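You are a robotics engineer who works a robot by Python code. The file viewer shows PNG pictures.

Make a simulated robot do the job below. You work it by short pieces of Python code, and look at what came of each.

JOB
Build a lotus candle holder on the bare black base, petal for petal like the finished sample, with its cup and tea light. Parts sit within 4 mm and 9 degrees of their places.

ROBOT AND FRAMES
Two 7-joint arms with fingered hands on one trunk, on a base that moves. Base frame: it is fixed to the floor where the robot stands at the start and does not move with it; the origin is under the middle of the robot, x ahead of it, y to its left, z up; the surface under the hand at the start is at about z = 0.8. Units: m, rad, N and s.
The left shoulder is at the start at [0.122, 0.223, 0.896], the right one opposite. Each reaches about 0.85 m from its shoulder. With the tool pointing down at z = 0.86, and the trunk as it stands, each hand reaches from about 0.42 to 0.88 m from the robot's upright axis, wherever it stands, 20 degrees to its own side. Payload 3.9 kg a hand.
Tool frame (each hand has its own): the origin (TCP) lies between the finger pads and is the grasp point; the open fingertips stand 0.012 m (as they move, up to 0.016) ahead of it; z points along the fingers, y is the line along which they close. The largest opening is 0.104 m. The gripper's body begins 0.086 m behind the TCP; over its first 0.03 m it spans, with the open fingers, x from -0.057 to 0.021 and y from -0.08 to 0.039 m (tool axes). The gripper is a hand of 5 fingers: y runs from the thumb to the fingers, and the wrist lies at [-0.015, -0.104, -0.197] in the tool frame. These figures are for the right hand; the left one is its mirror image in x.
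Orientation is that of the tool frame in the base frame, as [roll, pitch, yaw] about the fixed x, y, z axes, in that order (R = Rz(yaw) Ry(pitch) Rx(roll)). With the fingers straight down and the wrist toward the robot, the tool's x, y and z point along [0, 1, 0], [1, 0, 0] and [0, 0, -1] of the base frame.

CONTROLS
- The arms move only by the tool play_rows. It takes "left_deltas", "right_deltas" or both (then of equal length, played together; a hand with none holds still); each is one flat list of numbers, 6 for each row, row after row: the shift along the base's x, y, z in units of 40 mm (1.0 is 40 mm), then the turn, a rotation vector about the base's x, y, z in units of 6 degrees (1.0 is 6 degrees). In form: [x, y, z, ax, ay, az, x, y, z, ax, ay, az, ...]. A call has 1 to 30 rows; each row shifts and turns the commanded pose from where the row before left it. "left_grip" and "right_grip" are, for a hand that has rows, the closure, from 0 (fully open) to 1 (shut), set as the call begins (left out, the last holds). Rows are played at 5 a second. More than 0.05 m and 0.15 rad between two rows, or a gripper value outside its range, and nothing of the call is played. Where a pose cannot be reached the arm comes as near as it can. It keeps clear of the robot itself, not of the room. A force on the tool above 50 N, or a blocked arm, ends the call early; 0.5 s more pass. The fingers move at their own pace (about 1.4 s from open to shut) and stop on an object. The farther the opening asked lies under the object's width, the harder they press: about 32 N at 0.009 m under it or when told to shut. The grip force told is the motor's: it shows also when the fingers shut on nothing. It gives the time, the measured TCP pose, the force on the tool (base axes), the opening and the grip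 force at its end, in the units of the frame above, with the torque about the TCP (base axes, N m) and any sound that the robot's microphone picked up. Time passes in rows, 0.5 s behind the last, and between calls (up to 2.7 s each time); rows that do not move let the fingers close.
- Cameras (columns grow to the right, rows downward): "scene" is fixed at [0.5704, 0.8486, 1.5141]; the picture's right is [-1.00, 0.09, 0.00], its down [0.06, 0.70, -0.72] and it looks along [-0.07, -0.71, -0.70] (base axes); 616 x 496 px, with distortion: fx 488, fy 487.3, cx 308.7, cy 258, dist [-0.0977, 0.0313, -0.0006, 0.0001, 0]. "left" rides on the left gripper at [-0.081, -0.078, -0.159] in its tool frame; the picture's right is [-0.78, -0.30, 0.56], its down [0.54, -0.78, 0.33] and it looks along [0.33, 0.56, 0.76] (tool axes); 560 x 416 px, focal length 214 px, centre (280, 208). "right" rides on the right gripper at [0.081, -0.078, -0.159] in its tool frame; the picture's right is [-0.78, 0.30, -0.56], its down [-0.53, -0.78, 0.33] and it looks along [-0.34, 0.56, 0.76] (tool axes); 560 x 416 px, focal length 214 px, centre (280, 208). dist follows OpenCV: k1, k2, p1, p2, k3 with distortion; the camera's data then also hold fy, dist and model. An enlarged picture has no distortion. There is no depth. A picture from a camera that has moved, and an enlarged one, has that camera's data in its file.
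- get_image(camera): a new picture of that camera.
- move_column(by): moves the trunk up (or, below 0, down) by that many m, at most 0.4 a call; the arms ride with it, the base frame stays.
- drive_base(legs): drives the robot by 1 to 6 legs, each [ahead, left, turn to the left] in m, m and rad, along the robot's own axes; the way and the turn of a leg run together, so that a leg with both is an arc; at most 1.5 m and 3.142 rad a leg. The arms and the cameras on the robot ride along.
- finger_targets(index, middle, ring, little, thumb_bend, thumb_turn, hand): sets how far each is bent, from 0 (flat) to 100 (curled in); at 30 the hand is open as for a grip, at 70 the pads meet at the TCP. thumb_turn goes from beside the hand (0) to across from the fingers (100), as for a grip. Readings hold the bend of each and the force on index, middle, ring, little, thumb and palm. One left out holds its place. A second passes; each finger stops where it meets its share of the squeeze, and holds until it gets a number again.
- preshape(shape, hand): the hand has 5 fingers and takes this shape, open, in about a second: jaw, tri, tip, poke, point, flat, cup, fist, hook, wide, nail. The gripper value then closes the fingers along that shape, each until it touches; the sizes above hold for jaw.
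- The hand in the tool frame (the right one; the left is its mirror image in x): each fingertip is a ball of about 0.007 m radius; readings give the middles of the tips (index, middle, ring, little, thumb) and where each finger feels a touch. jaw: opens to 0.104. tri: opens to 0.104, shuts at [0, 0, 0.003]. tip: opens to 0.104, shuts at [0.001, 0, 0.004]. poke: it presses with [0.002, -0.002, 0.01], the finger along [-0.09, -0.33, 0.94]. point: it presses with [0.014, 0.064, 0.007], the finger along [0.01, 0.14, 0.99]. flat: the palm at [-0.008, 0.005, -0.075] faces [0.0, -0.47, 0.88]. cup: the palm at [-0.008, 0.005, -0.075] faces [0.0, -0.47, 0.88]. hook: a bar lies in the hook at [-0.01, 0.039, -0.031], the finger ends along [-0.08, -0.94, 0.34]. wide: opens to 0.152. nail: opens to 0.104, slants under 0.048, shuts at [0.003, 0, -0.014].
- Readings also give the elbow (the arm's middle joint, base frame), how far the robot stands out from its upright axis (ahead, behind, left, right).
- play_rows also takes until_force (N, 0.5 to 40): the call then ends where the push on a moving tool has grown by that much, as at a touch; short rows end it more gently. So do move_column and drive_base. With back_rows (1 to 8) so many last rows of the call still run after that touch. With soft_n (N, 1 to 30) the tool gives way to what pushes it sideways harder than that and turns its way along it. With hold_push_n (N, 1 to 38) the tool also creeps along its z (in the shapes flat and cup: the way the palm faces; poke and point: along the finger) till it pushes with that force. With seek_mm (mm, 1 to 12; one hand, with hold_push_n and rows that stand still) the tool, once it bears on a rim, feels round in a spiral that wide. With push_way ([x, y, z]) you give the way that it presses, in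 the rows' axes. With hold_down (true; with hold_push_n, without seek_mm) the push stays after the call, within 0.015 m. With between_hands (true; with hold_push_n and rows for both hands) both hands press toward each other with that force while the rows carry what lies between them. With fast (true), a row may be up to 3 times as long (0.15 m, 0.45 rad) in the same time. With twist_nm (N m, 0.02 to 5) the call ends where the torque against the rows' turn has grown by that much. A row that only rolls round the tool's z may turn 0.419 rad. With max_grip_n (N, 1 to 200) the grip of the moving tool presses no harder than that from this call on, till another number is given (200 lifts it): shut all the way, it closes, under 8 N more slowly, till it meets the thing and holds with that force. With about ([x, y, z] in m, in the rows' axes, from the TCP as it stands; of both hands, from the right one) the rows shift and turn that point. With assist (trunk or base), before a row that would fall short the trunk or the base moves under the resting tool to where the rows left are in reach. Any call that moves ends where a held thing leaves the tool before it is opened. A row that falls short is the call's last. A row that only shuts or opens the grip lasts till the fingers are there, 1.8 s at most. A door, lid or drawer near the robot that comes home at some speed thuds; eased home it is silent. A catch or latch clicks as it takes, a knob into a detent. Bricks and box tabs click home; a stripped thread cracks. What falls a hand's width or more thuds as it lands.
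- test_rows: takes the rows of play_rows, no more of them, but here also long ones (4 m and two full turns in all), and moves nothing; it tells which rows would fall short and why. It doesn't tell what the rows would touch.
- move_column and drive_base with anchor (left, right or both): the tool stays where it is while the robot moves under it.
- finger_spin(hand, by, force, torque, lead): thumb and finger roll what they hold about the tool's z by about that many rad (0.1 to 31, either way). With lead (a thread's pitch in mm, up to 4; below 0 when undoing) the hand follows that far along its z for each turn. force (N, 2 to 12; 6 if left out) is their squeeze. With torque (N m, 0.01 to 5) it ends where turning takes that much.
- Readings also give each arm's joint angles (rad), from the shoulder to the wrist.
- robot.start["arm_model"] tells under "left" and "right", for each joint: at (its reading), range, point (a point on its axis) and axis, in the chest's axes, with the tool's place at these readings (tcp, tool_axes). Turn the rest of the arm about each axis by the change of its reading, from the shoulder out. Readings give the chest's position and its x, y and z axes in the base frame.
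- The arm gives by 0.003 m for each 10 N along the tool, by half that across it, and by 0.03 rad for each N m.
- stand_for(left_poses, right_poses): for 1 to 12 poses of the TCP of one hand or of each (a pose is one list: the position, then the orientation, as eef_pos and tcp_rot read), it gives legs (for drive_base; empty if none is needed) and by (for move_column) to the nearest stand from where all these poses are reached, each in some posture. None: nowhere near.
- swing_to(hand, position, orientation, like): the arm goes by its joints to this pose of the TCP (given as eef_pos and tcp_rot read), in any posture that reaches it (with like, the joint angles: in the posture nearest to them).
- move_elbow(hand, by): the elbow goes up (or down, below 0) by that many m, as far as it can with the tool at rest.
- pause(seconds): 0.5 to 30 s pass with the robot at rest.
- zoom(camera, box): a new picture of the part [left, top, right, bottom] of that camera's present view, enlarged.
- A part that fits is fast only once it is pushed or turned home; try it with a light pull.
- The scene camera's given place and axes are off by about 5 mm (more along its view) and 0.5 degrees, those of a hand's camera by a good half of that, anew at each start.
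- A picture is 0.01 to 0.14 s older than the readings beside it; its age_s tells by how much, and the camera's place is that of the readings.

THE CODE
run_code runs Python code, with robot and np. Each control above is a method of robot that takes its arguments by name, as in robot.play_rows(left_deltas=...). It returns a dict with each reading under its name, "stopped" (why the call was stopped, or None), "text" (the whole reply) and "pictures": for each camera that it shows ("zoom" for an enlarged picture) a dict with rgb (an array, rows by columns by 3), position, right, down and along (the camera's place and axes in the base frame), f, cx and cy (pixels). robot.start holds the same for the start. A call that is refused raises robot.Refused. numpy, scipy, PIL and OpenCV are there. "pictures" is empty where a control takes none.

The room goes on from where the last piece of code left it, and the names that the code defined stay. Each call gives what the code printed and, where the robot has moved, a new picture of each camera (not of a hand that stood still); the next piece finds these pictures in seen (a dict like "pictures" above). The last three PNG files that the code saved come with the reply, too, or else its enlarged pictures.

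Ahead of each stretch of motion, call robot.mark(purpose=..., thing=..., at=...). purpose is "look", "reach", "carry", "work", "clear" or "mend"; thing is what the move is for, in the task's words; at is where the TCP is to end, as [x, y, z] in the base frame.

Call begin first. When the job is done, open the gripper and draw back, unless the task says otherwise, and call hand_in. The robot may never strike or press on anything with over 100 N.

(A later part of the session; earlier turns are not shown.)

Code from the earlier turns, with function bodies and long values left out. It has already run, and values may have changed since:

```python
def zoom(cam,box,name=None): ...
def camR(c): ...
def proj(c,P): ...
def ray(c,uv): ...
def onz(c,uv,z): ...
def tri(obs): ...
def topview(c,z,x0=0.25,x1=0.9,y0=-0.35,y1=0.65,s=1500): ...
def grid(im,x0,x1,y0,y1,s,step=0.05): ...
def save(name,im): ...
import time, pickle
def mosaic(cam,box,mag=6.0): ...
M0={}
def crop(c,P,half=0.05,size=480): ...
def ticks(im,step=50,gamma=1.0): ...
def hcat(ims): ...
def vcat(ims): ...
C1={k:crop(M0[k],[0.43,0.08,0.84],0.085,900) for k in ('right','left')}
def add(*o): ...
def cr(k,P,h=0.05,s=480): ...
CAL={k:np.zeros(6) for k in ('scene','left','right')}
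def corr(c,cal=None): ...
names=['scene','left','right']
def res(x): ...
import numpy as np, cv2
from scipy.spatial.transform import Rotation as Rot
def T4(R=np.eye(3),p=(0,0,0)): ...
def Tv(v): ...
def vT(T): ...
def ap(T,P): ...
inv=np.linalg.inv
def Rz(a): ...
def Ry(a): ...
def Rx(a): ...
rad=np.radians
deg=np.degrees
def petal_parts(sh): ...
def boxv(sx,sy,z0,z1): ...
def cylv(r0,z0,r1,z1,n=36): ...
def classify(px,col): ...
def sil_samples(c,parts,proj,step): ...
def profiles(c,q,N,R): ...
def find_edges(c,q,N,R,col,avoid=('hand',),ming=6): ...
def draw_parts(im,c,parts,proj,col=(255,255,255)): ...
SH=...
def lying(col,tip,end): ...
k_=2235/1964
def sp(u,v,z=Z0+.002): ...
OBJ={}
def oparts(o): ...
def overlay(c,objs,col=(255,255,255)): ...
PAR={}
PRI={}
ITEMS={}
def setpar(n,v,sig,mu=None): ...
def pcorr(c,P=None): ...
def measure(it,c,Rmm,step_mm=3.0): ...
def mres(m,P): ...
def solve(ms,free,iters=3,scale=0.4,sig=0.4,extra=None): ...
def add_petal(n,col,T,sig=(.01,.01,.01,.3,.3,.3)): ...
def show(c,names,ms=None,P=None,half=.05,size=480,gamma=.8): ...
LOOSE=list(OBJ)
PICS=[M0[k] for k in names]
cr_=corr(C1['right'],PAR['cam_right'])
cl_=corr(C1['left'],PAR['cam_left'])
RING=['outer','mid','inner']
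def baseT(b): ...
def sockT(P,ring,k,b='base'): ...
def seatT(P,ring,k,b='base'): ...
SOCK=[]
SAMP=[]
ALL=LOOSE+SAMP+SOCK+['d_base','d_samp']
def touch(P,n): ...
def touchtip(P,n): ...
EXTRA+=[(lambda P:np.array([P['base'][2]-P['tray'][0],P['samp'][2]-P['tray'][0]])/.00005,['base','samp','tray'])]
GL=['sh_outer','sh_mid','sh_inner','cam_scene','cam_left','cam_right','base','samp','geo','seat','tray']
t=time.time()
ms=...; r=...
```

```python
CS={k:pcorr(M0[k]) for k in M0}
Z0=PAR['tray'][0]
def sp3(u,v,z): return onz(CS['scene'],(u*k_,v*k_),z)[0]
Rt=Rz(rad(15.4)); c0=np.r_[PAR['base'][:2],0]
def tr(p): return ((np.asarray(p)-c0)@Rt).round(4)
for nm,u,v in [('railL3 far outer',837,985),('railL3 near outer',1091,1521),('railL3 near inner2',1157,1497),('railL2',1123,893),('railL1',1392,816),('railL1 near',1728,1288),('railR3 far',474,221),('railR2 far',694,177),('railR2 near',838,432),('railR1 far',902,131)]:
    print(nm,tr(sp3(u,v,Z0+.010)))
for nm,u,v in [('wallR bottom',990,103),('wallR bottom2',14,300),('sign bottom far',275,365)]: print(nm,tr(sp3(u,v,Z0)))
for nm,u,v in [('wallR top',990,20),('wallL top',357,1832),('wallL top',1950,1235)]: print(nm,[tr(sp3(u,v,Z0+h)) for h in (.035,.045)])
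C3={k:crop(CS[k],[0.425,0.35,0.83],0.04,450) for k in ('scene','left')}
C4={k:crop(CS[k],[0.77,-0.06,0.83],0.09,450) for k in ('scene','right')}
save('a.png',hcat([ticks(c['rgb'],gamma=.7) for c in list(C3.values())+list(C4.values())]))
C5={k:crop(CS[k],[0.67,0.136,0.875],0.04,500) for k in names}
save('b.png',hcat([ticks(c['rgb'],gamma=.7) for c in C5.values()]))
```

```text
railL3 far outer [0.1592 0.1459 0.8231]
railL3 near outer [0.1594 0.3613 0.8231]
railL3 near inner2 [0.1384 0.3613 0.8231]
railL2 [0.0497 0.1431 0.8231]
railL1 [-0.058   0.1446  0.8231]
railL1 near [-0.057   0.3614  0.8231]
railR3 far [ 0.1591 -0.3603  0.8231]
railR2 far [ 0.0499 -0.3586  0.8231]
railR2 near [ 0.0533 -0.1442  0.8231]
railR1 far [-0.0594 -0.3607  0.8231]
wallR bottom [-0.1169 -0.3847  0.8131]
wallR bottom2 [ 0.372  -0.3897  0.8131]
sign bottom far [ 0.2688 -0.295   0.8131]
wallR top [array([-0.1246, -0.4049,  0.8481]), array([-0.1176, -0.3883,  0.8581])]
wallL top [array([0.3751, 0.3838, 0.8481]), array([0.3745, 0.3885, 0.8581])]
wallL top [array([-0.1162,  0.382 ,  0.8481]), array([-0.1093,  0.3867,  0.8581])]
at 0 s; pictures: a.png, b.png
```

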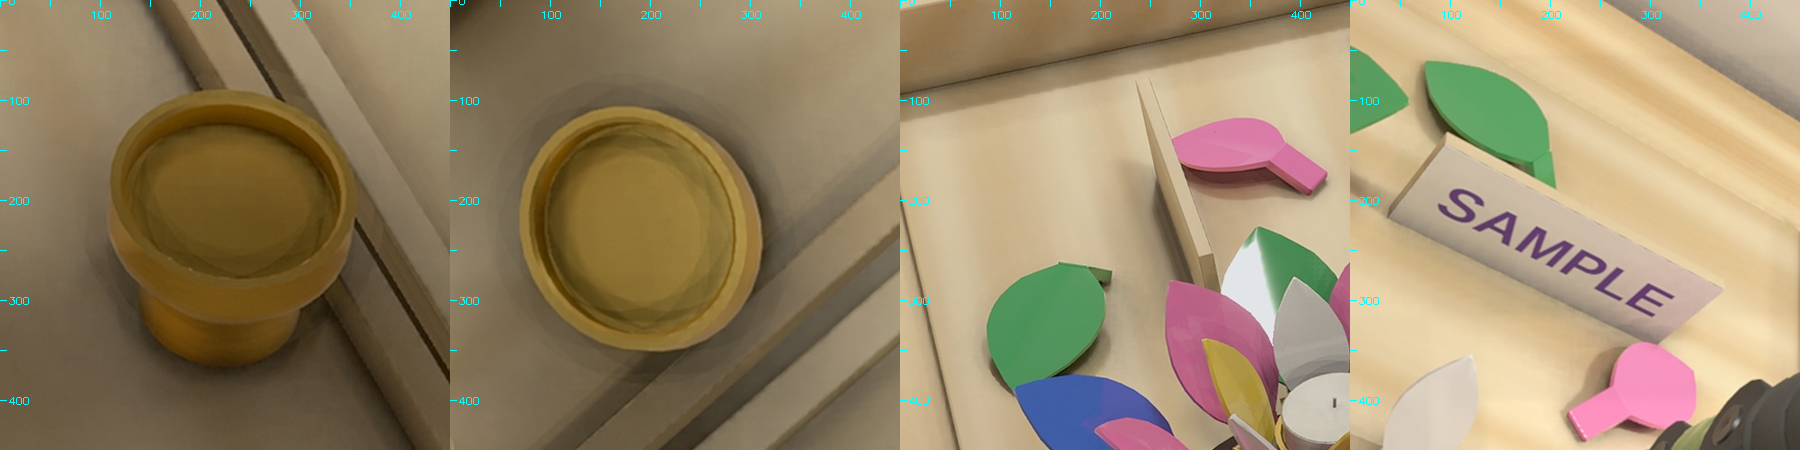

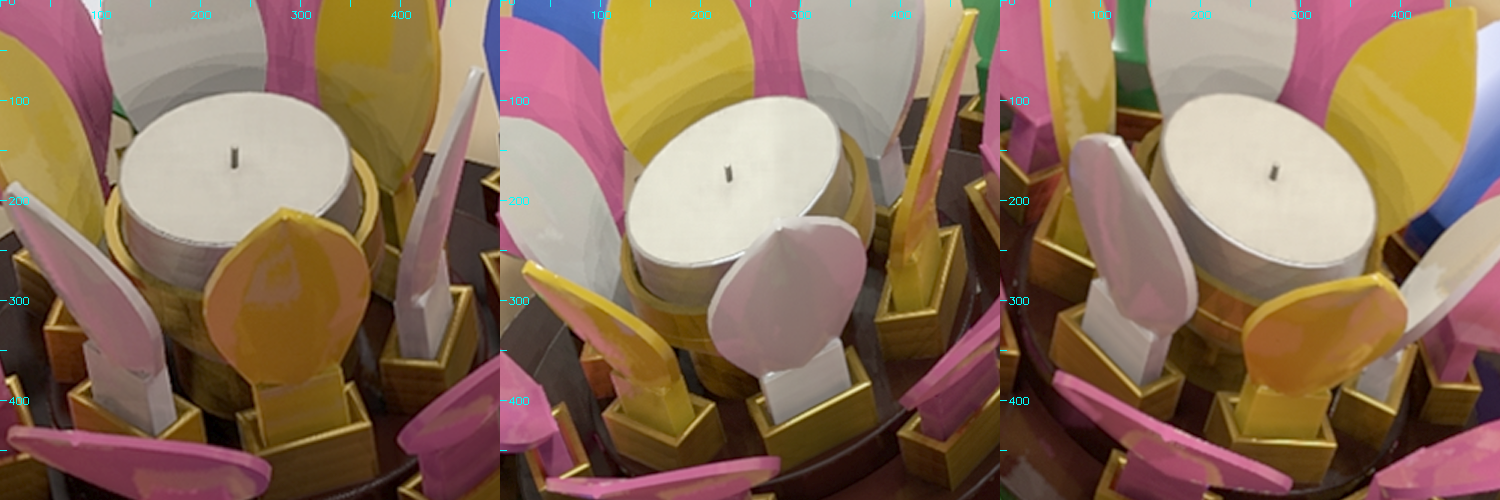

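```python
print('cup rim centre',tri([(C3['scene'],(233,190)),(C3['left'],(184,228))]))
print('sign',tri([(C4['scene'],(312,256)),(C4['right'],(96,140))]),tri([(C4['scene'],(250,80)),(C4['right'],(374,290))]))
print('sample light top',tri([(C5['scene'],(234,168)),(C5['left'],(229,181)),(C5['right'],(273,180))]))
setpar('cup',[.428,.352,.022,.034,.010,.014],[.01,.01,.003,.005,.004,.003])
ITEMS['cup']=dict(name='cup',col=None,deps=['cup','tray'],fn=lambda P:[cylv(P['cup'][2],P['cup'][3]-P['cup'][4],P['cup'][2],P['cup'][3])+np.r_[P['cup'][:2],P['tray']],cylv(P['cup'][5],0,P['cup'][5],P['cup'][3]-P['cup'][4])+np.r_[P['cup'][:2],P['tray']]])
setpar('tea',[.378,.217,.019,.015],[.01,.01,.003,.005])
ITEMS['tea']=dict(name='tea',col=None,deps=['tea','tray'],fn=lambda P:[cylv(P['tea'][2],0,P['tea'][2],P['tea'][3])+np.r_[P['tea'][:2],P['tray']]])
p=tri([(C3['scene'],(233,190)),(C3['left'],(184,228))])[0]; PAR['cup'][:2]=p[:2]; PAR['cup'][3]=p[2]-Z0
def trayT(): return T4(Rz(rad(15.4)),np.r_[PAR['base'][:2],PAR['tray']])
RAILS=[]
for xi,xr in enumerate((-.0685,.04,.149)):
    for sy in (-1,1):
        for sx in (-1,1):
            n='rail%d%d%d'%(xi,sy,sx); RAILS.append(n)
            ITEMS[n]=dict(name=n,col=None,deps=[],fn=lambda P,xr=xr,sy=sy,sx=sx:[ap(trayT(),boxv(.008,.217,0,.010)+[xr+sx*.0068,sy*.2525,0])])
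INN=['Y1','Y2','Y3','W1','W2','W3']
for n in INN: 
    ITEMS[n]['sel']=lambda I,J:(I>=4)|(J>=4)
    ITEMS[n]['occ']=RAILS
PAR['sh_inner'][:7]=[.0138,.0047,.0227,rad(18),.048,.0018,.002]; PAR['sh_inner'][7:]=PAR['sh_mid'][7:]*.68
mu=PAR['sh_inner'].copy(); PRI['sh_inner']=(mu,np.r_[.0001,.0001,.0001,.1,.004,.001,.0001,[.001]*9])
for n in SAMP: ITEMS[n].pop('sel',None); ITEMS[n]['sel']=lambda I,J:(I>=8)&(J>=8)
ALL=LOOSE+SAMP+SOCK+['d_base','d_samp']
for Rmm in (2,1.5,1,1):
    ms=[m for m in (measure(ITEMS[n],c,Rmm) for n in ALL for c in PICS) if m]
    r=solve(ms,LOOSE+GL+SAMP,2,scale=Rmm/3)
    m2=[m for m in (measure(ITEMS[n],c,Rmm*1.5) for n in ('cup','tea') for c in PICS) if m]
    r2=solve(m2,['cup','tea'],2,scale=Rmm/3,extra=[])
print(r[:2],r2[:2],PAR['cup'],PAR['tea'])
for k in SH: print(k,PAR['sh_'+k]*1000,deg(PAR['sh_'+k][3]))
for k in ('base','samp','geo','seat','tray'): print(k,PAR[k])
for n in LOOSE:
    T=ITEMS[n]['T'](PAR); y=T[:3,1]; print(n,T[:3,3],'out-azimuth %.1f'%deg(np.arctan2(-y[0],y[1])),'stem tilt %.1f'%deg(np.arccos(T[2,2])),'roll %.1f'%deg(np.arcsin(y[2])))
save('a.png',hcat([show(M0['scene'],['cup'],m2,size=380,half=.035),show(M0['left'],['cup'],m2,size=380,half=.035),show(M0['scene'],['tea'],m2,size=380,half=.035),show(M0['scene'],['Y1']+RAILS,ms,P=[.53,.29,.84],size=380),show(M0['right'],['W2']+RAILS,ms,P=[.62,-.035,.84],size=380)]))
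```

```text
cup rim centre (array([0.4252, 0.3535, 0.8449]), array([0.2, 0.2]))
sign (array([0.7259, 0.0049, 0.8621]), array([1., 1.])) (array([ 0.7591, -0.1191,  0.8615]), array([0.6, 0.6]))
sample light top (array([0.6703, 0.1361, 0.893 ]), array([0.1, 0.1, 0.1]))
(np.float64(0.07423402219211012), 3947) (np.float64(0.05169609223726359), 166) [0.4256 0.3537 0.0219 0.0336 0.0104 0.0149] [0.3794 0.2196 0.0182 0.0157]
outer [  13.7905    4.6881   22.7719 1001.4545   61.8201    2.6843    2.0596    8.1022   17.077    21.3033   23.2649   23.1313   20.8608   16.536     9.3801
    0.722 ] 57.379116146373526
mid [ 13.7734   4.707   22.7617 653.2454  57.1756   2.249    2.0248   8.815   14.797   17.9867  19.4895  19.3115  17.3383  13.7301   7.8397   0.7021] 37.42820676233092
inner [ 13.8219   4.7049  22.7174 322.3587  47.6471   1.6417   1.9123   7.8603  10.1598  12.1613  13.1704  12.9719  11.6372   9.1903   5.2256   0.3929] 18.469790803352613
base [0.4283 0.0867 0.8133 0.2694]
samp [ 0.6701  0.1364  0.8133 -0.2424]
geo [0.0653 0.0449 0.0281 0.0291 0.039  0.049  0.0106 0.0195 0.012  0.077  0.0165]
seat [0.0184 0.0285 0.038 ]
tray [0.8133]
P1 [0.6545 0.3042 0.8153] out-azimuth -140.2 stem tilt 63.6 roll 0.1
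P2 [0.572  0.3636 0.8153] out-azimuth -73.6 stem tilt 63.6 roll 0.2
P3 [0.7085 0.3544 0.8153] out-azimuth 144.4 stem tilt 63.7 roll -0.1
P4 [0.4042 0.4418 0.8154] out-azimuth -164.6 stem tilt 55.8 roll -0.6
P5 [ 0.4702 -0.0528  0.8152] out-azimuth -15.5 stem tilt 55.4 roll -0.1
P6 [ 0.694  -0.1003  0.8156] out-azimuth -30.4 stem tilt 64.0 roll -0.4
G1 [0.5819 0.4572 0.8151] out-azimuth -104.1 stem tilt 47.7 roll -0.7
G2 [0.3396 0.2858 0.8151] out-azimuth 82.1 stem tilt 47.7 roll 0.5
G3 [ 0.783  -0.0478  0.8149] out-azimuth 70.4 stem tilt 47.6 roll -0.2
B1 [0.6241 0.5213 0.815 ] out-azimuth -42.8 stem tilt 47.7 roll -0.3
B2 [ 0.5096 -0.1623  0.8149] out-azimuth 6.7 stem tilt 43.0 roll 0.0
B3 [ 0.6066 -0.1107  0.815 ] out-azimuth -80.1 stem tilt 47.6 roll -0.2
Y1 [0.5248 0.2927 0.8134] out-azimuth 16.2 stem tilt 3.0 roll -0.0
Y2 [0.4194 0.2638 0.8134] out-azimuth 15.5 stem tilt 3.6 roll 0.0
Y3 [0.2735 0.387  0.8134] out-azimuth 15.4 stem tilt 2.8 roll -0.5
W1 [0.4822 0.4459 0.8136] out-azimuth 16.3 stem tilt 3.2 roll 1.4
W2 [ 0.6164 -0.0406  0.8136] out-azimuth 15.1 stem tilt 3.4 roll 0.3
W3 [ 0.5496 -0.2173  0.8142] out-azimuth 16.4 stem tilt 7.8 roll 6.0
at 0 s; pictures: a.png
```

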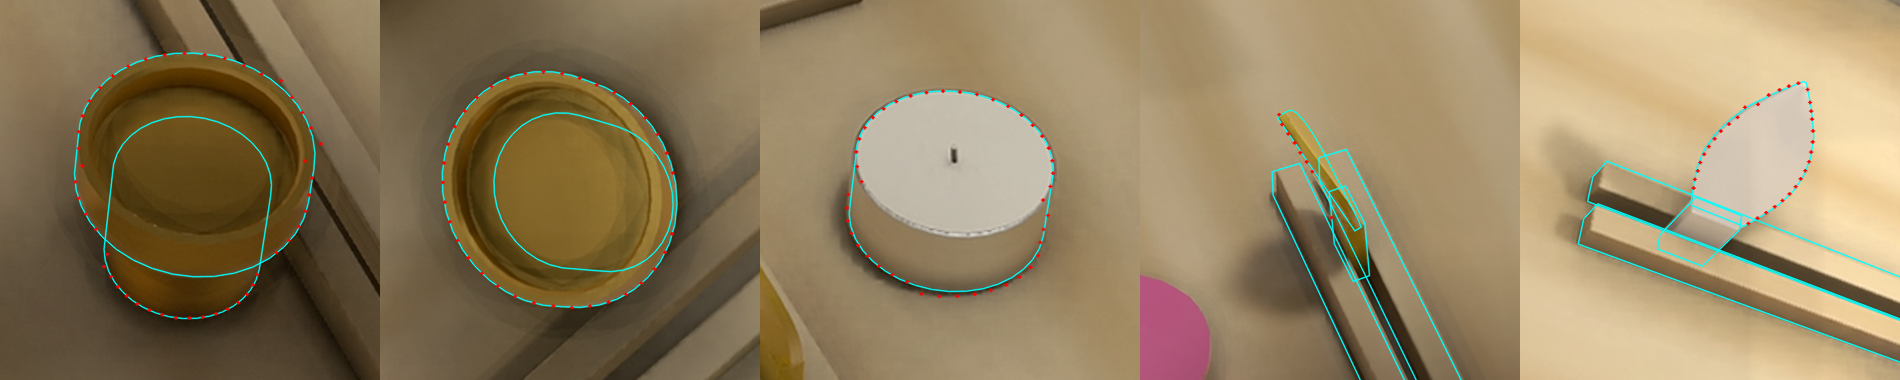

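```python
src3=r'''
AM=robot.start['arm_model']
def skew(a): return np.array([[0,-a[2],a[1]],[a[2],0,-a[0]],[-a[1],a[0],0]])
def orth(M):
    u,s,vt=np.linalg.svd(M); return u@vt
KIN={}
for h in ('left','right'):
    m=AM[h]; ax=np.array(m['axis']); ax/=np.linalg.norm(ax,axis=1,keepdims=True)
    KIN[h]=dict(at=np.array(m['at']),lo=np.array(m['range'])[:,0],hi=np.array(m['range'])[:,1],pt=np.array(m['point']),ax=ax,K=[skew(a) for a in ax],T=T4(orth(np.array(m['tool_axes']).T),m['tcp']))
def chestT(r): return T4(orth(np.array(r['chest axes']).T),r['chest position'])
def tcpT(r,h): return T4(Rot.from_euler('xyz',r[h+'_tcp_rot']).as_matrix(),r[h+'_eef_pos'])
def fk(h,q,C):
    k=KIN[h]; T=C.copy(); P=[];A=[]
    for i in range(7):
        P.append(T[:3,:3]@k['pt'][i]+T[:3,3]); A.append(T[:3,:3]@k['ax'][i])
        d=q[i]-k['at'][i]; K=k['K'][i]; R=np.eye(3)+np.sin(d)*K+(1-np.cos(d))*K@K
        T=T@T4(R,k['pt'][i]-R@k['pt'][i])
    return T@k['T'],np.array(P),np.array(A)
def logR(R):
    v=np.array([R[2,1]-R[1,2],R[0,2]-R[2,0],R[1,0]-R[0,1]])/2; s=np.linalg.norm(v); c=(np.trace(R)-1)/2
    if s<1e-6: return v if c>0 else Rot.from_matrix(R).as_rotvec()
    return v/s*np.arctan2(s,c)
def ik(h,Tg,C,q0,iters=60,center=0.15):
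    k=KIN[h]; q=np.clip(np.array(q0,float),k['lo'],k['hi']); mid=(k['lo']+k['hi'])/2; rng=(k['hi']-k['lo'])/2
    for it in range(iters):
        T,P,A=fk(h,q,C); e=np.r_[Tg[:3,3]-T[:3,3],.3*logR(Tg[:3,:3]@T[:3,:3].T)]
        J=np.vstack([np.cross(A,T[:3,3]-P).T,.3*A.T]); u=(q-mid)/rng
        w=np.ones(7)
        for _ in range(2):
            Jw=J*w; Ji=Jw.T@np.linalg.inv(Jw@Jw.T+1e-4*np.eye(6)); dq=w*(Ji@e)
            if it<iters-6: dq+=w*((np.eye(7)-Ji@Jw)@(-center*u**5/rng*3))
            bad=((q<=k['lo']+1e-6)&(dq<0))|((q>=k['hi']-1e-6)&(dq>0))
            if not bad.any(): break
            w[bad]=0
        n=np.abs(dq).max()
        if n>.3: dq*=.3/n
        q=np.clip(q+dq,k['lo'],k['hi'])
        if n<1e-3 and np.linalg.norm(e)<2e-4: break
    T,P,A=fk(h,q,C); e=np.linalg.norm(np.r_[Tg[:3,3]-T[:3,3],.3*logR(Tg[:3,:3]@T[:3,:3].T)])
    return q,e,min((q-k['lo']).min(),(k['hi']-q).min()),P
def pose6(T): return [float(x) for x in np.r_[T[:3,3],Rot.from_matrix(T[:3,:3]).as_euler('xyz')]]
'''
open('lib3.py','w').write(src3); exec(src3)
R0=robot.start; C0=chestT(R0)
for h in ('left','right'):
    T,P,A=fk(h,R0[h+'_joint angles'],C0); print(h,vT(inv(tcpT(R0,h))@T),P[3],R0[h+'_elbow'],P[1],P[5])
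def graspT(ring,h,side,lean,s=0.42,deep=0.0):
    "tool frame in the petal frame; lean = tilt of the hand toward the flower's centre once the stem is upright; side=+1: tool x points inward"
    sh=PAR['sh_'+ring]; a=sh[3]; d=np.array([np.sin(a),0,np.cos(a)]); n=np.array([np.cos(a),0,-np.sin(a)])
    c=np.array([0,0,sh[2]])+s*sh[4]*d-4*sh[5]*s*(1-s)*n
    z=np.array([np.sin(lean),0,-np.cos(lean)]); y=np.array([0,side,0.]); x=np.cross(y,z)
    return T4(np.c_[x,y,z],c-z*(0.004-deep))
for h in ('left','right'):
    L=[pose6(seatT(PAR,'outer',k)@graspT('outer',h,sd,rad(20))) for k,sd in ([(0,1),(1,-1),(2,-1),(3,-1),(4,1),(5,1)])]
    for p in L:
        r=robot.stand_for(**{h+'_poses':[p]}); print(h,np.round(p,2),r['text'][:200])
```

```text
left [-0.0008 -0.0033 -0.001  -0.0036  0.0004  0.0005] [0.236  0.5124 1.0008] [0.2379, 0.5097, 1.0017] [0.1218 0.2235 0.8952] [0.3298 0.3473 1.237 ]
right [ 0.     -0.0037 -0.0011 -0.003   0.0008  0.0002] [ 0.3556 -0.3302  1.0987] [0.3556, -0.3315, 1.0991] [ 0.1218 -0.2226  0.8951] [ 0.326  -0.0645  1.2414]
left [ 0.51  0.11  0.87 -3.14  0.35 -2.87] legs: []
by: 0.1
left [ 0.45  0.17  0.87  3.14 -0.35  1.32] legs: []
by: 0.0
left [ 0.37  0.15  0.87 -3.14 -0.35  2.36] legs: []
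by: 0.0
left [ 0.35  0.06  0.87 -3.14 -0.35 -2.87] legs: []
by: 0.1
left [0.41 0.01 0.87 3.14 0.35 1.32] legs: []
by: 0.0
left [0.49 0.03 0.87 3.14 0.35 2.36] legs: []
by: 0.0
right [ 0.51  0.11  0.87 -3.14  0.35 -2.87] legs: []
by: 0.0
right [ 0.45  0.17  0.87  3.14 -0.35  1.32] legs: []
by: 0.0
right [ 0.37  0.15  0.87 -3.14 -0.35  2.36] legs: []
by: 0.0
right [ 0.35  0.06  0.87 -3.14 -0.35 -2.87] legs: []
by: 0.0
right [0.41 0.01 0.87 3.14 0.35 1.32] legs: []
by: 0.0
right [0.49 0.03 0.87 3.14 0.35 2.36] legs: []
by: 0.0
at 0 s; pictures: scene
```

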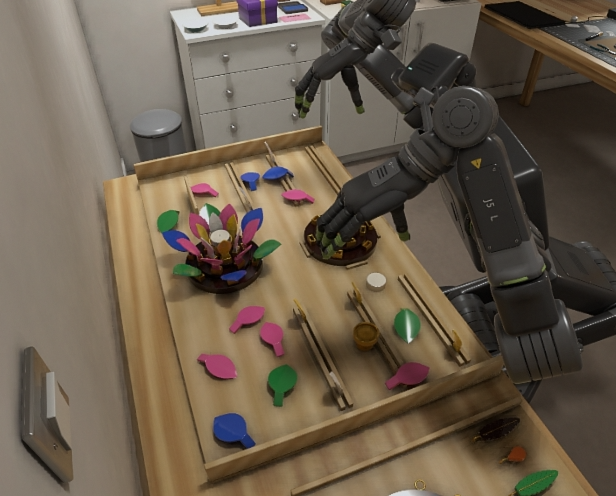

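```python
def toolT(p,yaw,tilt=0):
    "yaw: azimuth of tool y; tilt about tool y"
    y=np.array([np.cos(yaw),np.sin(yaw),0]); z=np.array([0,0,-1.]); x=np.cross(y,z)
    return T4(np.c_[x,y,z]@Ry(tilt),p)
t=time.time()
for dz,pit,cx in [(0,23.6,.0876),(.15,23.6,.0876),(.25,23.6,.0876),(.25,8,.03),(.34,0,0.0)]:
    C=T4(Ry(rad(pit)),(cx,0,.91+dz)); print('dz',dz,pit)
    for h,p in [('left',(.43,.09,.87)),('left',(.62,.36,.825)),('left',(.34,.33,.825)),('right',(.43,.09,.87)),('right',(.8,-.02,.825))]:
        out={}
        for sg in (1,-1):
            q=np.array(R0[h+'_joint angles'])
            for a in range(0,200,20):
                q,e,m,P=ik(h,toolT(p,rad(sg*a)),C,q); out[sg*a]='X' if e>.002 else str(min(9,int(m*10)))
        print('  ',h,p,' '.join(out[a]+('|' if a==0 else '') for a in sorted(out)))
print(time.time()-t)
```

```text
dz 0 23.6
   left (0.43, 0.09, 0.87) 0 1 2 4 5 4 3 2 1 2| 2 1 1 1 0 X X X X
   left (0.62, 0.36, 0.825) X X X 0 1 3 4 6 6 6| 4 3 1 1 0 0 0 X X
   left (0.34, 0.33, 0.825) X 0 0 1 3 3 2 1 0 X| X X X X 0 0 X X X
   right (0.43, 0.09, 0.87) 1 0 0 X 0 0 0 1 2 3| 4 5 5 1 X X X X X
   right (0.8, -0.02, 0.825) X X X X X X X X 1 3| 0 X X X X X X X X
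dz 0.15 23.6
   left (0.43, 0.09, 0.87) 2 3 4 5 3 2 1 0 X 0| 0 1 1 0 0 0 X X X
   left (0.62, 0.36, 0.825) X 0 0 1 3 5 7 9 8 7| 6 4 3 2 1 1 0 0 X
   left (0.34, 0.33, 0.825) 1 1 3 3 3 2 1 0 X X| X X X X X X X X X
   right (0.43, 0.09, 0.87) 3 2 1 0 0 0 0 1 2 3| 3 3 4 1 X 0 0 0 X
   right (0.8, -0.02, 0.825) X X X X X X X X 2 4| 2 X X X X X X X X
dz 0.25 23.6
   left (0.43, 0.09, 0.87) 3 4 5 5 4 2 1 0 0 0| 1 2 0 0 X X X X X
   left (0.62, 0.36, 0.825) X X 0 2 4 6 8 9 8 7| 7 6 4 3 2 2 1 0 X
   left (0.34, 0.33, 0.825) 3 4 4 4 4 3 2 1 0 X| X X X X X X X X X
   right (0.43, 0.09, 0.87) 3 2 1 0 0 0 0 1 2 3| 4 3 4 3 X 0 0 X X
   right (0.8, -0.02, 0.825) X X X X X X X X 1 3| 1 X X X X X X X X
dz 0.25 8
   left (0.43, 0.09, 0.87) 3 4 5 6 6 4 3 2 2 2| 2 3 1 0 X X X X X
   left (0.62, 0.36, 0.825) X X X X X 5 7 9 9 9| 9 6 4 3 3 2 X X X
   left (0.34, 0.33, 0.825) 2 3 4 5 5 4 3 2 1 0| 0 0 0 0 0 X X X X
   right (0.43, 0.09, 0.87) 2 1 0 0 0 0 0 1 2 3| 5 5 6 0 0 0 X X X
   right (0.8, -0.02, 0.825) X X X X X X X X X X| X X X X X X X X X
dz 0.34 0
   left (0.43, 0.09, 0.87) 3 4 5 6 8 7 6 5 4 4| 3 2 2 0 X X X X X
   left (0.62, 0.36, 0.825) X X X X X X X 7 9 9| 9 8 6 5 2 X X X X
   left (0.34, 0.33, 0.825) 3 4 5 6 8 7 6 5 4 3| 2 2 2 0 1 X X X X
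   right (0.43, 0.09, 0.87) 0 X X X X 0 0 1 2 3| 3 3 6 X X X X X X
   right (0.8, -0.02, 0.825) X X X X X X X X X X| X X X X X X X X X
12.93483591079712
at 0 s; pictures: none, as the robot has not moved
```

```python
src4=r'''
def rotv(a,th):
    K=skew(a); th=np.asarray(th)[...,None,None]
    return np.eye(3)+np.sin(th)*K+(1-np.cos(th))*(K@K)
def ang_about(a,u,v):
    up=u-(u@a)[...,None]*a; vp=v-(v@a)[...,None]*a
    return np.arctan2(np.cross(up,vp)@a,(up*vp).sum(-1))
def decomp(R,a1,a2,a3):
    "R=rot(a1,t1)rot(a2,t2)rot(a3,t3); two branches"
    v=R@a3; A=a1@a3-(a1@a2)*(a2@a3); B=a1@np.cross(a2,a3); Cc=v@a1-(a1@a2)*(a2@a3)
    ph=np.arctan2(B,A); dl=np.arccos(np.clip(Cc/np.hypot(A,B),-1,1)); out=[]
    for sg in (1,-1):
        t2=ph+sg*dl; R2=rotv(a2,t2); t1=ang_about(a1,R2@a3,v)
        R3=np.swapaxes(rotv(a1,t1)@R2,-1,-2)@R; t3=ang_about(a3,np.broadcast_to(a2,v.shape),R3@a2)
        out.append(np.stack([t1,t2,t3],-1))
    return out
PSIS=np.arange(72)*2*np.pi/72
def aik(h,Tg,C,psis=PSIS):
    "all postures: q[branch,psi,7], margin[branch,psi], elbow[psi,3]"
    k=KIN[h]; S,E,W=k['pt'][1],k['pt'][3],k['pt'][5]; ax=k['ax']
    G=inv(C)@Tg@inv(k['T']); Wt=ap(G,W); d=np.linalg.norm(Wt-S)
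    u=W-E; v=S-E; a=ax[3]; up=u-(u@a)*a; vp=v-(v@a)*a
    c=(up@up+vp@vp-(d*d-((u-v)@a)**2))/(2*np.linalg.norm(up)*np.linalg.norm(vp))
    if abs(c)>1: return None
    t0=ang_about(a,u,v); t4=t0-np.sign(t0)*np.arccos(c)
    R4=rotv(a,t4); w1=E+R4@u-S; w1/=np.linalg.norm(w1); w2=(Wt-S)/d
    def fr(w,e):
        e=e-(e@w)*w; e/=np.linalg.norm(e); return np.c_[w,e,np.cross(w,e)]
    Rs=rotv(w2,psis)@(fr(w2,C[:3,:3].T@np.array([0,0,-1.])+1e-3)@fr(w1,E-S).T)
    Rw=np.swapaxes(Rs@R4,-1,-2)@G[:3,:3]
    Q=[]
    for s in decomp(Rs,*ax[:3]):
        for w in decomp(Rw,*ax[4:]):
            Q.append(np.c_[s,np.full(len(psis),t4),w]+k['at'])
    Q=np.array(Q); mid=(k['lo']+k['hi'])/2; Q=(Q-mid+np.pi)%(2*np.pi)-np.pi+mid
    mg=np.minimum(Q-k['lo'],k['hi']-Q).min(-1)
    el=S+Rs@(E-S)
    sgn=1 if h=='left' else -1
    body=np.hypot(np.maximum(el[:,0]-.10,0),np.maximum(el[:,1]*sgn-.12,0))-.09
    elw=ap(C,el)
    room=np.where(elw[:,0]>.15,elw[:,2]-.97,.2)
    mg=np.minimum(mg,np.minimum(body,room)*8)
    return Q,mg,elw
def bestq(h,Tg,C):
    r=aik(h,Tg,C)
    if r is None: return None,-1
    i=np.unravel_index(np.argmax(r[1]),r[1].shape); return r[0][i],r[1][i]
def interpT(A,B,t,rv=None):
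    rv=logR(B[:3,:3]@A[:3,:3].T) if rv is None else rv
    return T4(Rot.from_rotvec(rv*t).as_matrix()@A[:3,:3],A[:3,3]*(1-t)+B[:3,3]*t)
def path_margin(h,Ts,C,q0=None):
    "largest least margin of a continuous posture path through the poses"
    val=None
    for T in Ts:
        r=aik(h,T,C)
        if r is None: return -1
        Q,mg,_=r
        if val is None:
            val=mg.copy()
            if q0 is not None:
                d=np.abs(Q-q0).max(-1); val=np.where(d<=d.min()+.1,np.maximum(mg,.3),-1)
        else:
            new=np.full(mg.shape,-1.)
            for s in range(-2,3):
                ok=np.abs(np.roll(Qp,s,1)-Q).max(-1)<.9
                new=np.maximum(new,np.where(ok,np.roll(val,s,1),-1))
            val=np.minimum(new,mg)
        Qp=Q
    return val.max()
'''
open('lib4.py','w').write(src4); exec(src4)
for h in ('left','right'):
    Tg=fk(h,R0[h+'_joint angles'],C0)[0]; Q,mg,el=aik(h,Tg,C0)
    d=np.abs(Q-R0[h+'_joint angles']).max(-1); i=np.unravel_index(d.argmin(),d.shape); print(h,i,Q[i],vT(inv(Tg)@fk(h,Q[i],C0)[0]),mg.max(1),bestq(h,Tg,C0))
t=time.time()
for dz,pit,cx in [(0,23.6,.0876),(.15,23.6,.0876),(.3,23.6,.0876),(.2,10,.04),(.34,0,0.0)]:
    C=T4(Ry(rad(pit)),(cx,0,.91+dz)); print('dz',dz,pit)
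    for h,p in [('left',(.43,.09,.87)),('left',(.62,.36,.825)),('left',(.34,.33,.825)),('right',(.43,.09,.87)),('right',(.6,-.13,.825)),('right',(.8,-.02,.825))]:
        o=[bestq(h,toolT(p,rad(a)),C)[1] for a in range(-180,180,20)]
        print('  %5s %s'%(h,np.round(p,2)),' '.join(('X' if m<0 else str(min(9,int(m*10))))+('|' if i==9 else '') for i,m in enumerate(o)))
print(time.time()-t)
```

```text
left (np.int64(3), np.int64(11)) [ 2.7141  1.14   -1.202   1.819   1.7265 -1.9926  0.7208] [-0.  0.  0.  0.  0. -0.] [0.4236 0.43   0.0848 0.0848] (array([ 0.5321,  2.1356,  0.6754,  1.819 ,  2.0559, -1.5201,  0.5632]), np.float64(0.43001803093159907))
right (np.int64(2), np.int64(53)) [ 2.6492  0.38   -1.1011  1.763  -1.4502  2.0338 -1.7249] [ 0. -0.  0. -0. -0.  0.] [-0.1147 -0.1147  0.1182  0.1182] (array([ 2.8488,  0.4452, -1.3574,  1.763 , -1.3075,  1.8285, -1.7674]), np.float64(0.11823737719277805))
dz 0 23.6
   left [0.43 0.09 0.87] 2 3 4 4 3 3 3 2 1 2| 2 1 1 0 0 0 1 1
   left [0.62 0.36 0.82] X X X 0 2 3 3 4 4 4| 4 3 3 2 2 0 1 0
   left [0.34 0.33 0.82] 2 2 3 4 4 3 2 1 0 X| X X X X 0 1 1 1
  right [0.43 0.09 0.87] 2 0 X X X X X 0 1 3| 4 4 4 4 5 5 4 4
  right [ 0.6  -0.13  0.82] X X X 0 2 2 3 3 4 4| 4 4 3 4 4 4 2 0
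  right [ 0.8  -0.02  0.82] X X X X X X X X 0 2| 2 X X X X X X X
dz 0.15 23.6
   left [0.43 0.09 0.87] 4 5 6 5 3 2 1 0 X 0| 0 1 3 3 3 3 3 4
   left [0.62 0.36 0.82] 1 0 1 2 5 7 6 6 6 6| 6 6 4 3 3 2 1 2
   left [0.34 0.33 0.82] 3 4 4 3 3 2 1 0 X X| X X X X X 0 2 2
  right [0.43 0.09 0.87] 3 2 1 0 0 0 1 1 2 3| 3 3 4 4 6 6 5 4
  right [ 0.6  -0.13  0.82] 1 1 1 2 2 3 4 5 5 5| 5 6 7 7 7 6 4 2
  right [ 0.8  -0.02  0.82] X X X X X X X X 2 4| 4 4 X X X X X X
dz 0.3 23.6
   left [0.43 0.09 0.87] 5 6 7 6 4 3 2 1 1 1| 1 2 3 3 3 3 4 4
   left [0.62 0.36 0.82] X X X 2 6 8 9 9 9 8| 8 8 6 5 4 4 3 3
   left [0.34 0.33 0.82] 4 5 5 5 4 4 3 2 1 0| X X X 0 1 2 3 4
  right [0.43 0.09 0.87] 3 2 1 0 0 0 0 1 2 3| 4 4 4 5 7 6 5 4
  right [ 0.6  -0.13  0.82] 2 2 2 3 3 4 4 5 6 6| 7 7 9 9 9 7 5 3
  right [ 0.8  -0.02  0.82] X X X X X X X X X 2| 2 X X X X X X X
dz 0.2 10
   left [0.43 0.09 0.87] 4 5 6 7 5 4 2 1 1 1| 2 3 4 3 3 3 3 3
   left [0.62 0.36 0.82] X X X X 2 7 8 8 8 8| 8 7 5 4 3 3 3 X
   left [0.34 0.33 0.82] 3 4 4 5 5 4 2 1 0 X| X X X 0 1 2 2 2
  right [0.43 0.09 0.87] 2 1 0 0 0 0 1 1 2 4| 5 4 5 6 7 6 5 4
  right [ 0.6  -0.13  0.82] X X 1 2 3 3 4 5 6 7| 7 8 8 8 7 5 3 X
  right [ 0.8  -0.02  0.82] X X X X X X X X X X| X X X X X X X X
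dz 0.34 0
   left [0.43 0.09 0.87] 4 5 7 8 8 7 6 5 4 4| 4 4 3 3 3 3 3 4
   left [0.62 0.36 0.82] X X X X X X X 7 9 9| 9 9 8 6 2 X X X
   left [0.34 0.33 0.82] 4 5 6 8 8 7 6 5 4 3| 2 2 3 3 3 3 4 4
  right [0.43 0.09 0.87] 0 X X X X 0 1 2 3 4| 5 6 6 6 6 5 3 2
  right [ 0.6  -0.13  0.82] X X X X X 3 5 6 8 8| 9 9 8 6 X X X X
  right [ 0.8  -0.02  0.82] X X X X X X X X X X| X X X X X X X X
1.3196239471435547
at 0 s; pictures: none, as the robot has not moved
```

```python
LOG=[]
def keep(r,tag=''):
    global LAST
    LAST=r; LOG.append((tag,{k:v for k,v in r.items() if k not in('pictures','text')}))
    if r['stopped']: print('STOPPED',tag,r['stopped'])
    return r
robot.mark(purpose='reach',thing='first outer petal',at=[0.438,0.333,1.239])
r=keep(robot.move_column(by=0.2),'column')
r=keep(robot.preshape(shape='tip',hand='left'),'tip')
print(r['text'])
```

```text
time_s: 4.0
left_eef_pos: [0.4372, 0.3329, 1.2391]
left_tcp_rot: [3.142, 0.002, 1.57]
left_force: [-0.4, -0.7, -1.0]
left_moment: [-0.01, 0.03, -0.01]
left_width: 0.0977
left_grasp_force: 0.1
left_shape: tip
left_bend: [31.0, 90.0, 93.0, 92.0, 33.0, 97.0]
left_finger forces: [0.0, 0.0, 0.1, 0.1, 0.1, 0.0]
left_fingertips: [[-0.0001, 0.0578, 0.0018], [0.0099, -0.0034, -0.0432], [0.0251, -0.0084, -0.0515], [0.0357, -0.0087, -0.0551], [0.0, -0.0587, 0.0017]]
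left_joint angles: [1.902, 0.977, -0.822, 1.7, 1.393, -2.007, 0.602]
left_elbow: [0.215, 0.4886, 1.1947]
right_eef_pos: [0.4347, -0.0472, 1.2439]
right_tcp_rot: [3.141, 0.0, 1.573]
right_force: [0.8, 0.0, -0.2]
right_moment: [0.0, -0.02, 0.05]
right_width: 0.1035
right_grasp_force: 0.0
right_shape: jaw
right_bend: [30.0, 30.0, 30.0, 30.0, 30.0, 97.0]
right_finger forces: [0.0, 0.0, 0.0, 0.1, 0.1, 0.0]
right_fingertips: [[0.0061, 0.0584, 0.0031], [-0.011, 0.059, 0.0044], [-0.0278, 0.0596, 0.0004], [-0.0428, 0.0573, -0.019], [0.0, -0.059, 0.0019]]
right_joint angles: [2.199, 0.389, -1.23, 1.648, -1.635, 1.88, -1.911]
right_elbow: [0.2924, -0.3275, 1.3001]
trunk travel left (down, up): [-0.25, 0.141]
robot x, y, heading: [0.0019, 0.0036, -0.001]
stands out: [0.51, 0.394, 0.566, 0.4]
chest position: [-0.0079, 0.0017, 1.133]
chest axes: [[0.9972, -0.0001, -0.0754], [0.0, 1.0, -0.0013], [0.0754, 0.0012, 0.9972]]
at 4 s; pictures: scene, right, left
```

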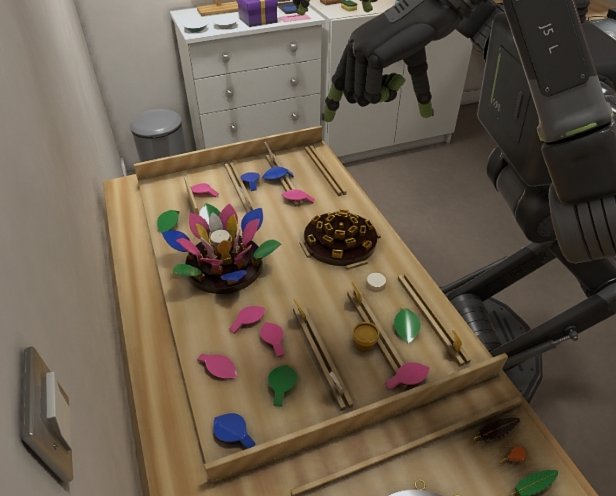

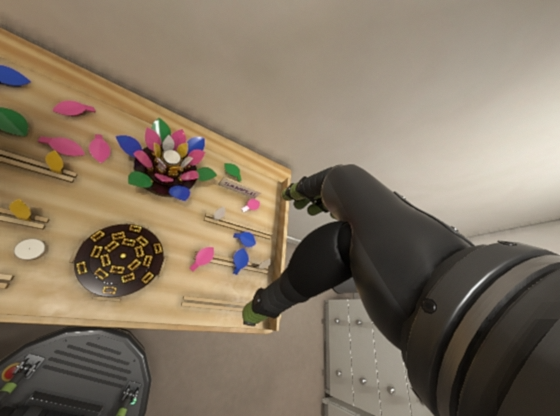

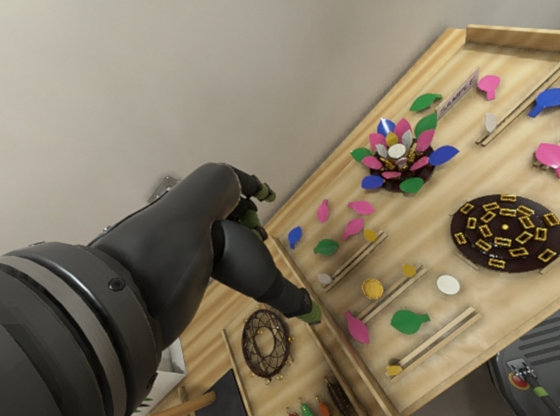

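```python
NPIC=[0]
def reg(c,noise=True):
    NPIC[0]+=1; c['pid']='pic%d'%NPIC[0]
    s=np.r_[[.0004]*3,[.001]*3] if c['name']!='scene' else np.full(6,1e-6)
    setpar(c['pid'],np.zeros(6),s); return c
for k in names: reg(M0[k])
M1={}
M1['scene']=reg(mosaic('scene',[160,135,410,290]))
M1['right']=reg(mosaic('right',[0,60,290,310]))
M1['left']=reg(mosaic('left',[280,65,560,385]))
HS=mosaic('scene',[310,0,500,130]); R1=LAST
im=HS['rgb'].copy(); im=(255*(im/255.)**.7).astype(np.uint8); cc=pcorr(HS); T=tcpT(R1,'left')
for p in R1['left_fingertips']+[[0,0,0]]:
    P=ap(T,p); uv=proj(cc,P)[0]; d=(P-cc['position'])@cc['along']; cv2.circle(im,(int(uv[0]),int(uv[1])),int(.007*cc['f']/d),(255,0,0),1)
save('a.png',im)
PICS=[M0[k] for k in names]+[M1[k] for k in names]
PIDS=[c['pid'] for c in PICS if c['name']!='scene']
ALL=LOOSE+SAMP+SOCK+['d_base','d_samp']
for Rmm in (3,2,1.2,1.2):
    ms=[m for m in (measure(ITEMS[n],c,Rmm) for n in ALL for c in PICS) if m]
    r=solve(ms,LOOSE+GL+SAMP+PIDS,2,scale=Rmm/4); print(r[:2])
for k in CAL: print(k,PAR['cam_'+k][:3]*1000,deg(PAR['cam_'+k][3:]),r[2]['cam_'+k][:3]*1000)
for k in PIDS: print(k,PAR[k][:3]*1000,deg(PAR[k][3:]))
for k in ('base','samp','geo','seat','tray'): print(k,PAR[k],r[2][k])
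```

```text
(np.float64(0.1478908309974853), 8400)
(np.float64(0.10992395780633575), 8595)
(np.float64(0.0958515554802142), 8386)
(np.float64(0.09312094364853522), 8396)
scene [-2.7765 -0.6655  5.0137] [0.0194 0.3526 0.4777] [2.0162 1.4128 1.9757]
left [-1.5691  0.2838 -0.0903] [-0.0856 -0.2643  0.0902] [1.3584 1.2647 1.5849]
right [ 1.8032  3.1236 -1.9415] [ 0.4443 -0.2763  0.0874] [1.3621 1.3127 1.6445]
pic2 [ 0.5942 -0.2227 -0.2885] [0.0079 0.0314 0.0014]
pic3 [ 0.0214  0.1313 -0.6793] [-0.0347  0.0263 -0.0033]
pic6 [-0.6461  0.2321  0.2876] [-0.0124 -0.0452  0.0033]
pic5 [ 0.0382 -0.028   0.6598] [ 0.058  -0.0408  0.0079]
base [0.4281 0.086  0.812  0.27  ] [0.0014 0.0013 0.0015 0.0024]
samp [ 0.6715  0.136   0.812  -0.2425] [0.0014 0.0014 0.0015 0.0029]
geo [0.0657 0.0452 0.0283 0.0294 0.0393 0.0493 0.0104 0.0193 0.012  0.0775 0.0166] [0.0001 0.0001 0.0001 0.0001 0.0002 0.0002 0.     0.0001 0.003  0.0001 0.0001]
seat [0.0188 0.0288 0.0383] [0.0002 0.0002 0.0002]
tray [0.812] [0.0015]
at 18 s; pictures: a.png
```

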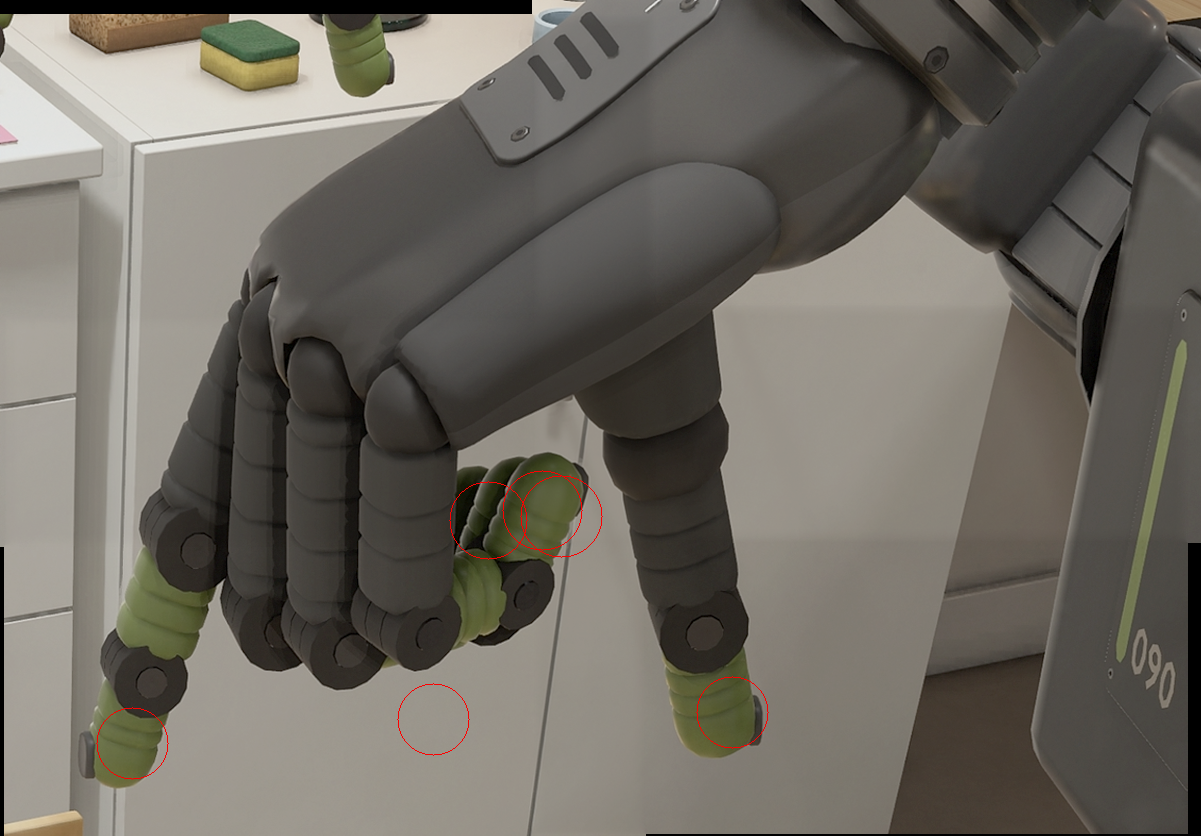

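```python
def onplane_tool(cc,uv,T,x):
    Ti=inv(T); o=ap(Ti,cc['position']); d=Ti[:3,:3]@ray(cc,uv)[0]; return o+d*(x-o[0])/d[0]
for nm,uv,x in [('idx tip',(123,755),0),('idx DIP',(151,682),.007),('idx PIP',(197,551),.006),('mid PIP',(275,635),.018),('ring PIP',(348,650),.034),('lit PIP',(431,634),.048),('lit DIP',(527,595),.045),('lit MCP',(405,405),.043),('ring MCP',(320,375),.028),('thumb tip',(712,722),0),('thumb IP',(703,634),.008),('thumb MP',(665,445),0)]:
    print(nm,onplane_tool(cc,uv,T,x))
ims=[]
HH={}
for h,box in (('left',[225,165,335,335]),('right',[230,165,340,335])):
    c=HH[h]=mosaic(h,box); im=(255*(c['rgb']/255.)**.7).astype(np.uint8); T_=tcpT(R1,h)
    for cc_,col in ((pcorr(c),(255,0,0)),(c,(0,0,255))):
        for p in np.array(R1[h+'_fingertips'])[[0,4]]:
            draw_parts(im,cc_,[ap(T_,p)+.007*Rot.random(400,random_state=1).apply([1,0,0])],proj,col)
    ims.append(im[:,:][::1,::1])
save('a.png',hcat([vcat([i[60:330],i[700:1000]]) for i in ims]))
```

```text
idx tip [0.     0.0597 0.0039]
idx DIP [ 0.007   0.0559 -0.0142]
idx PIP [ 0.006   0.0483 -0.0383]
mid PIP [ 0.018   0.0355 -0.0276]
ring PIP [ 0.034   0.0256 -0.0321]
lit PIP [ 0.048   0.0148 -0.0412]
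lit DIP [ 0.045  -0.0018 -0.0459]
lit MCP [ 0.043   0.0218 -0.0781]
ring MCP [ 0.028   0.0329 -0.0775]
thumb tip [ 0.     -0.0549  0.0034]
thumb IP [ 0.008  -0.0471 -0.0187]
thumb MP [ 0.     -0.0369 -0.0512]
at 23 s; pictures: a.png
```

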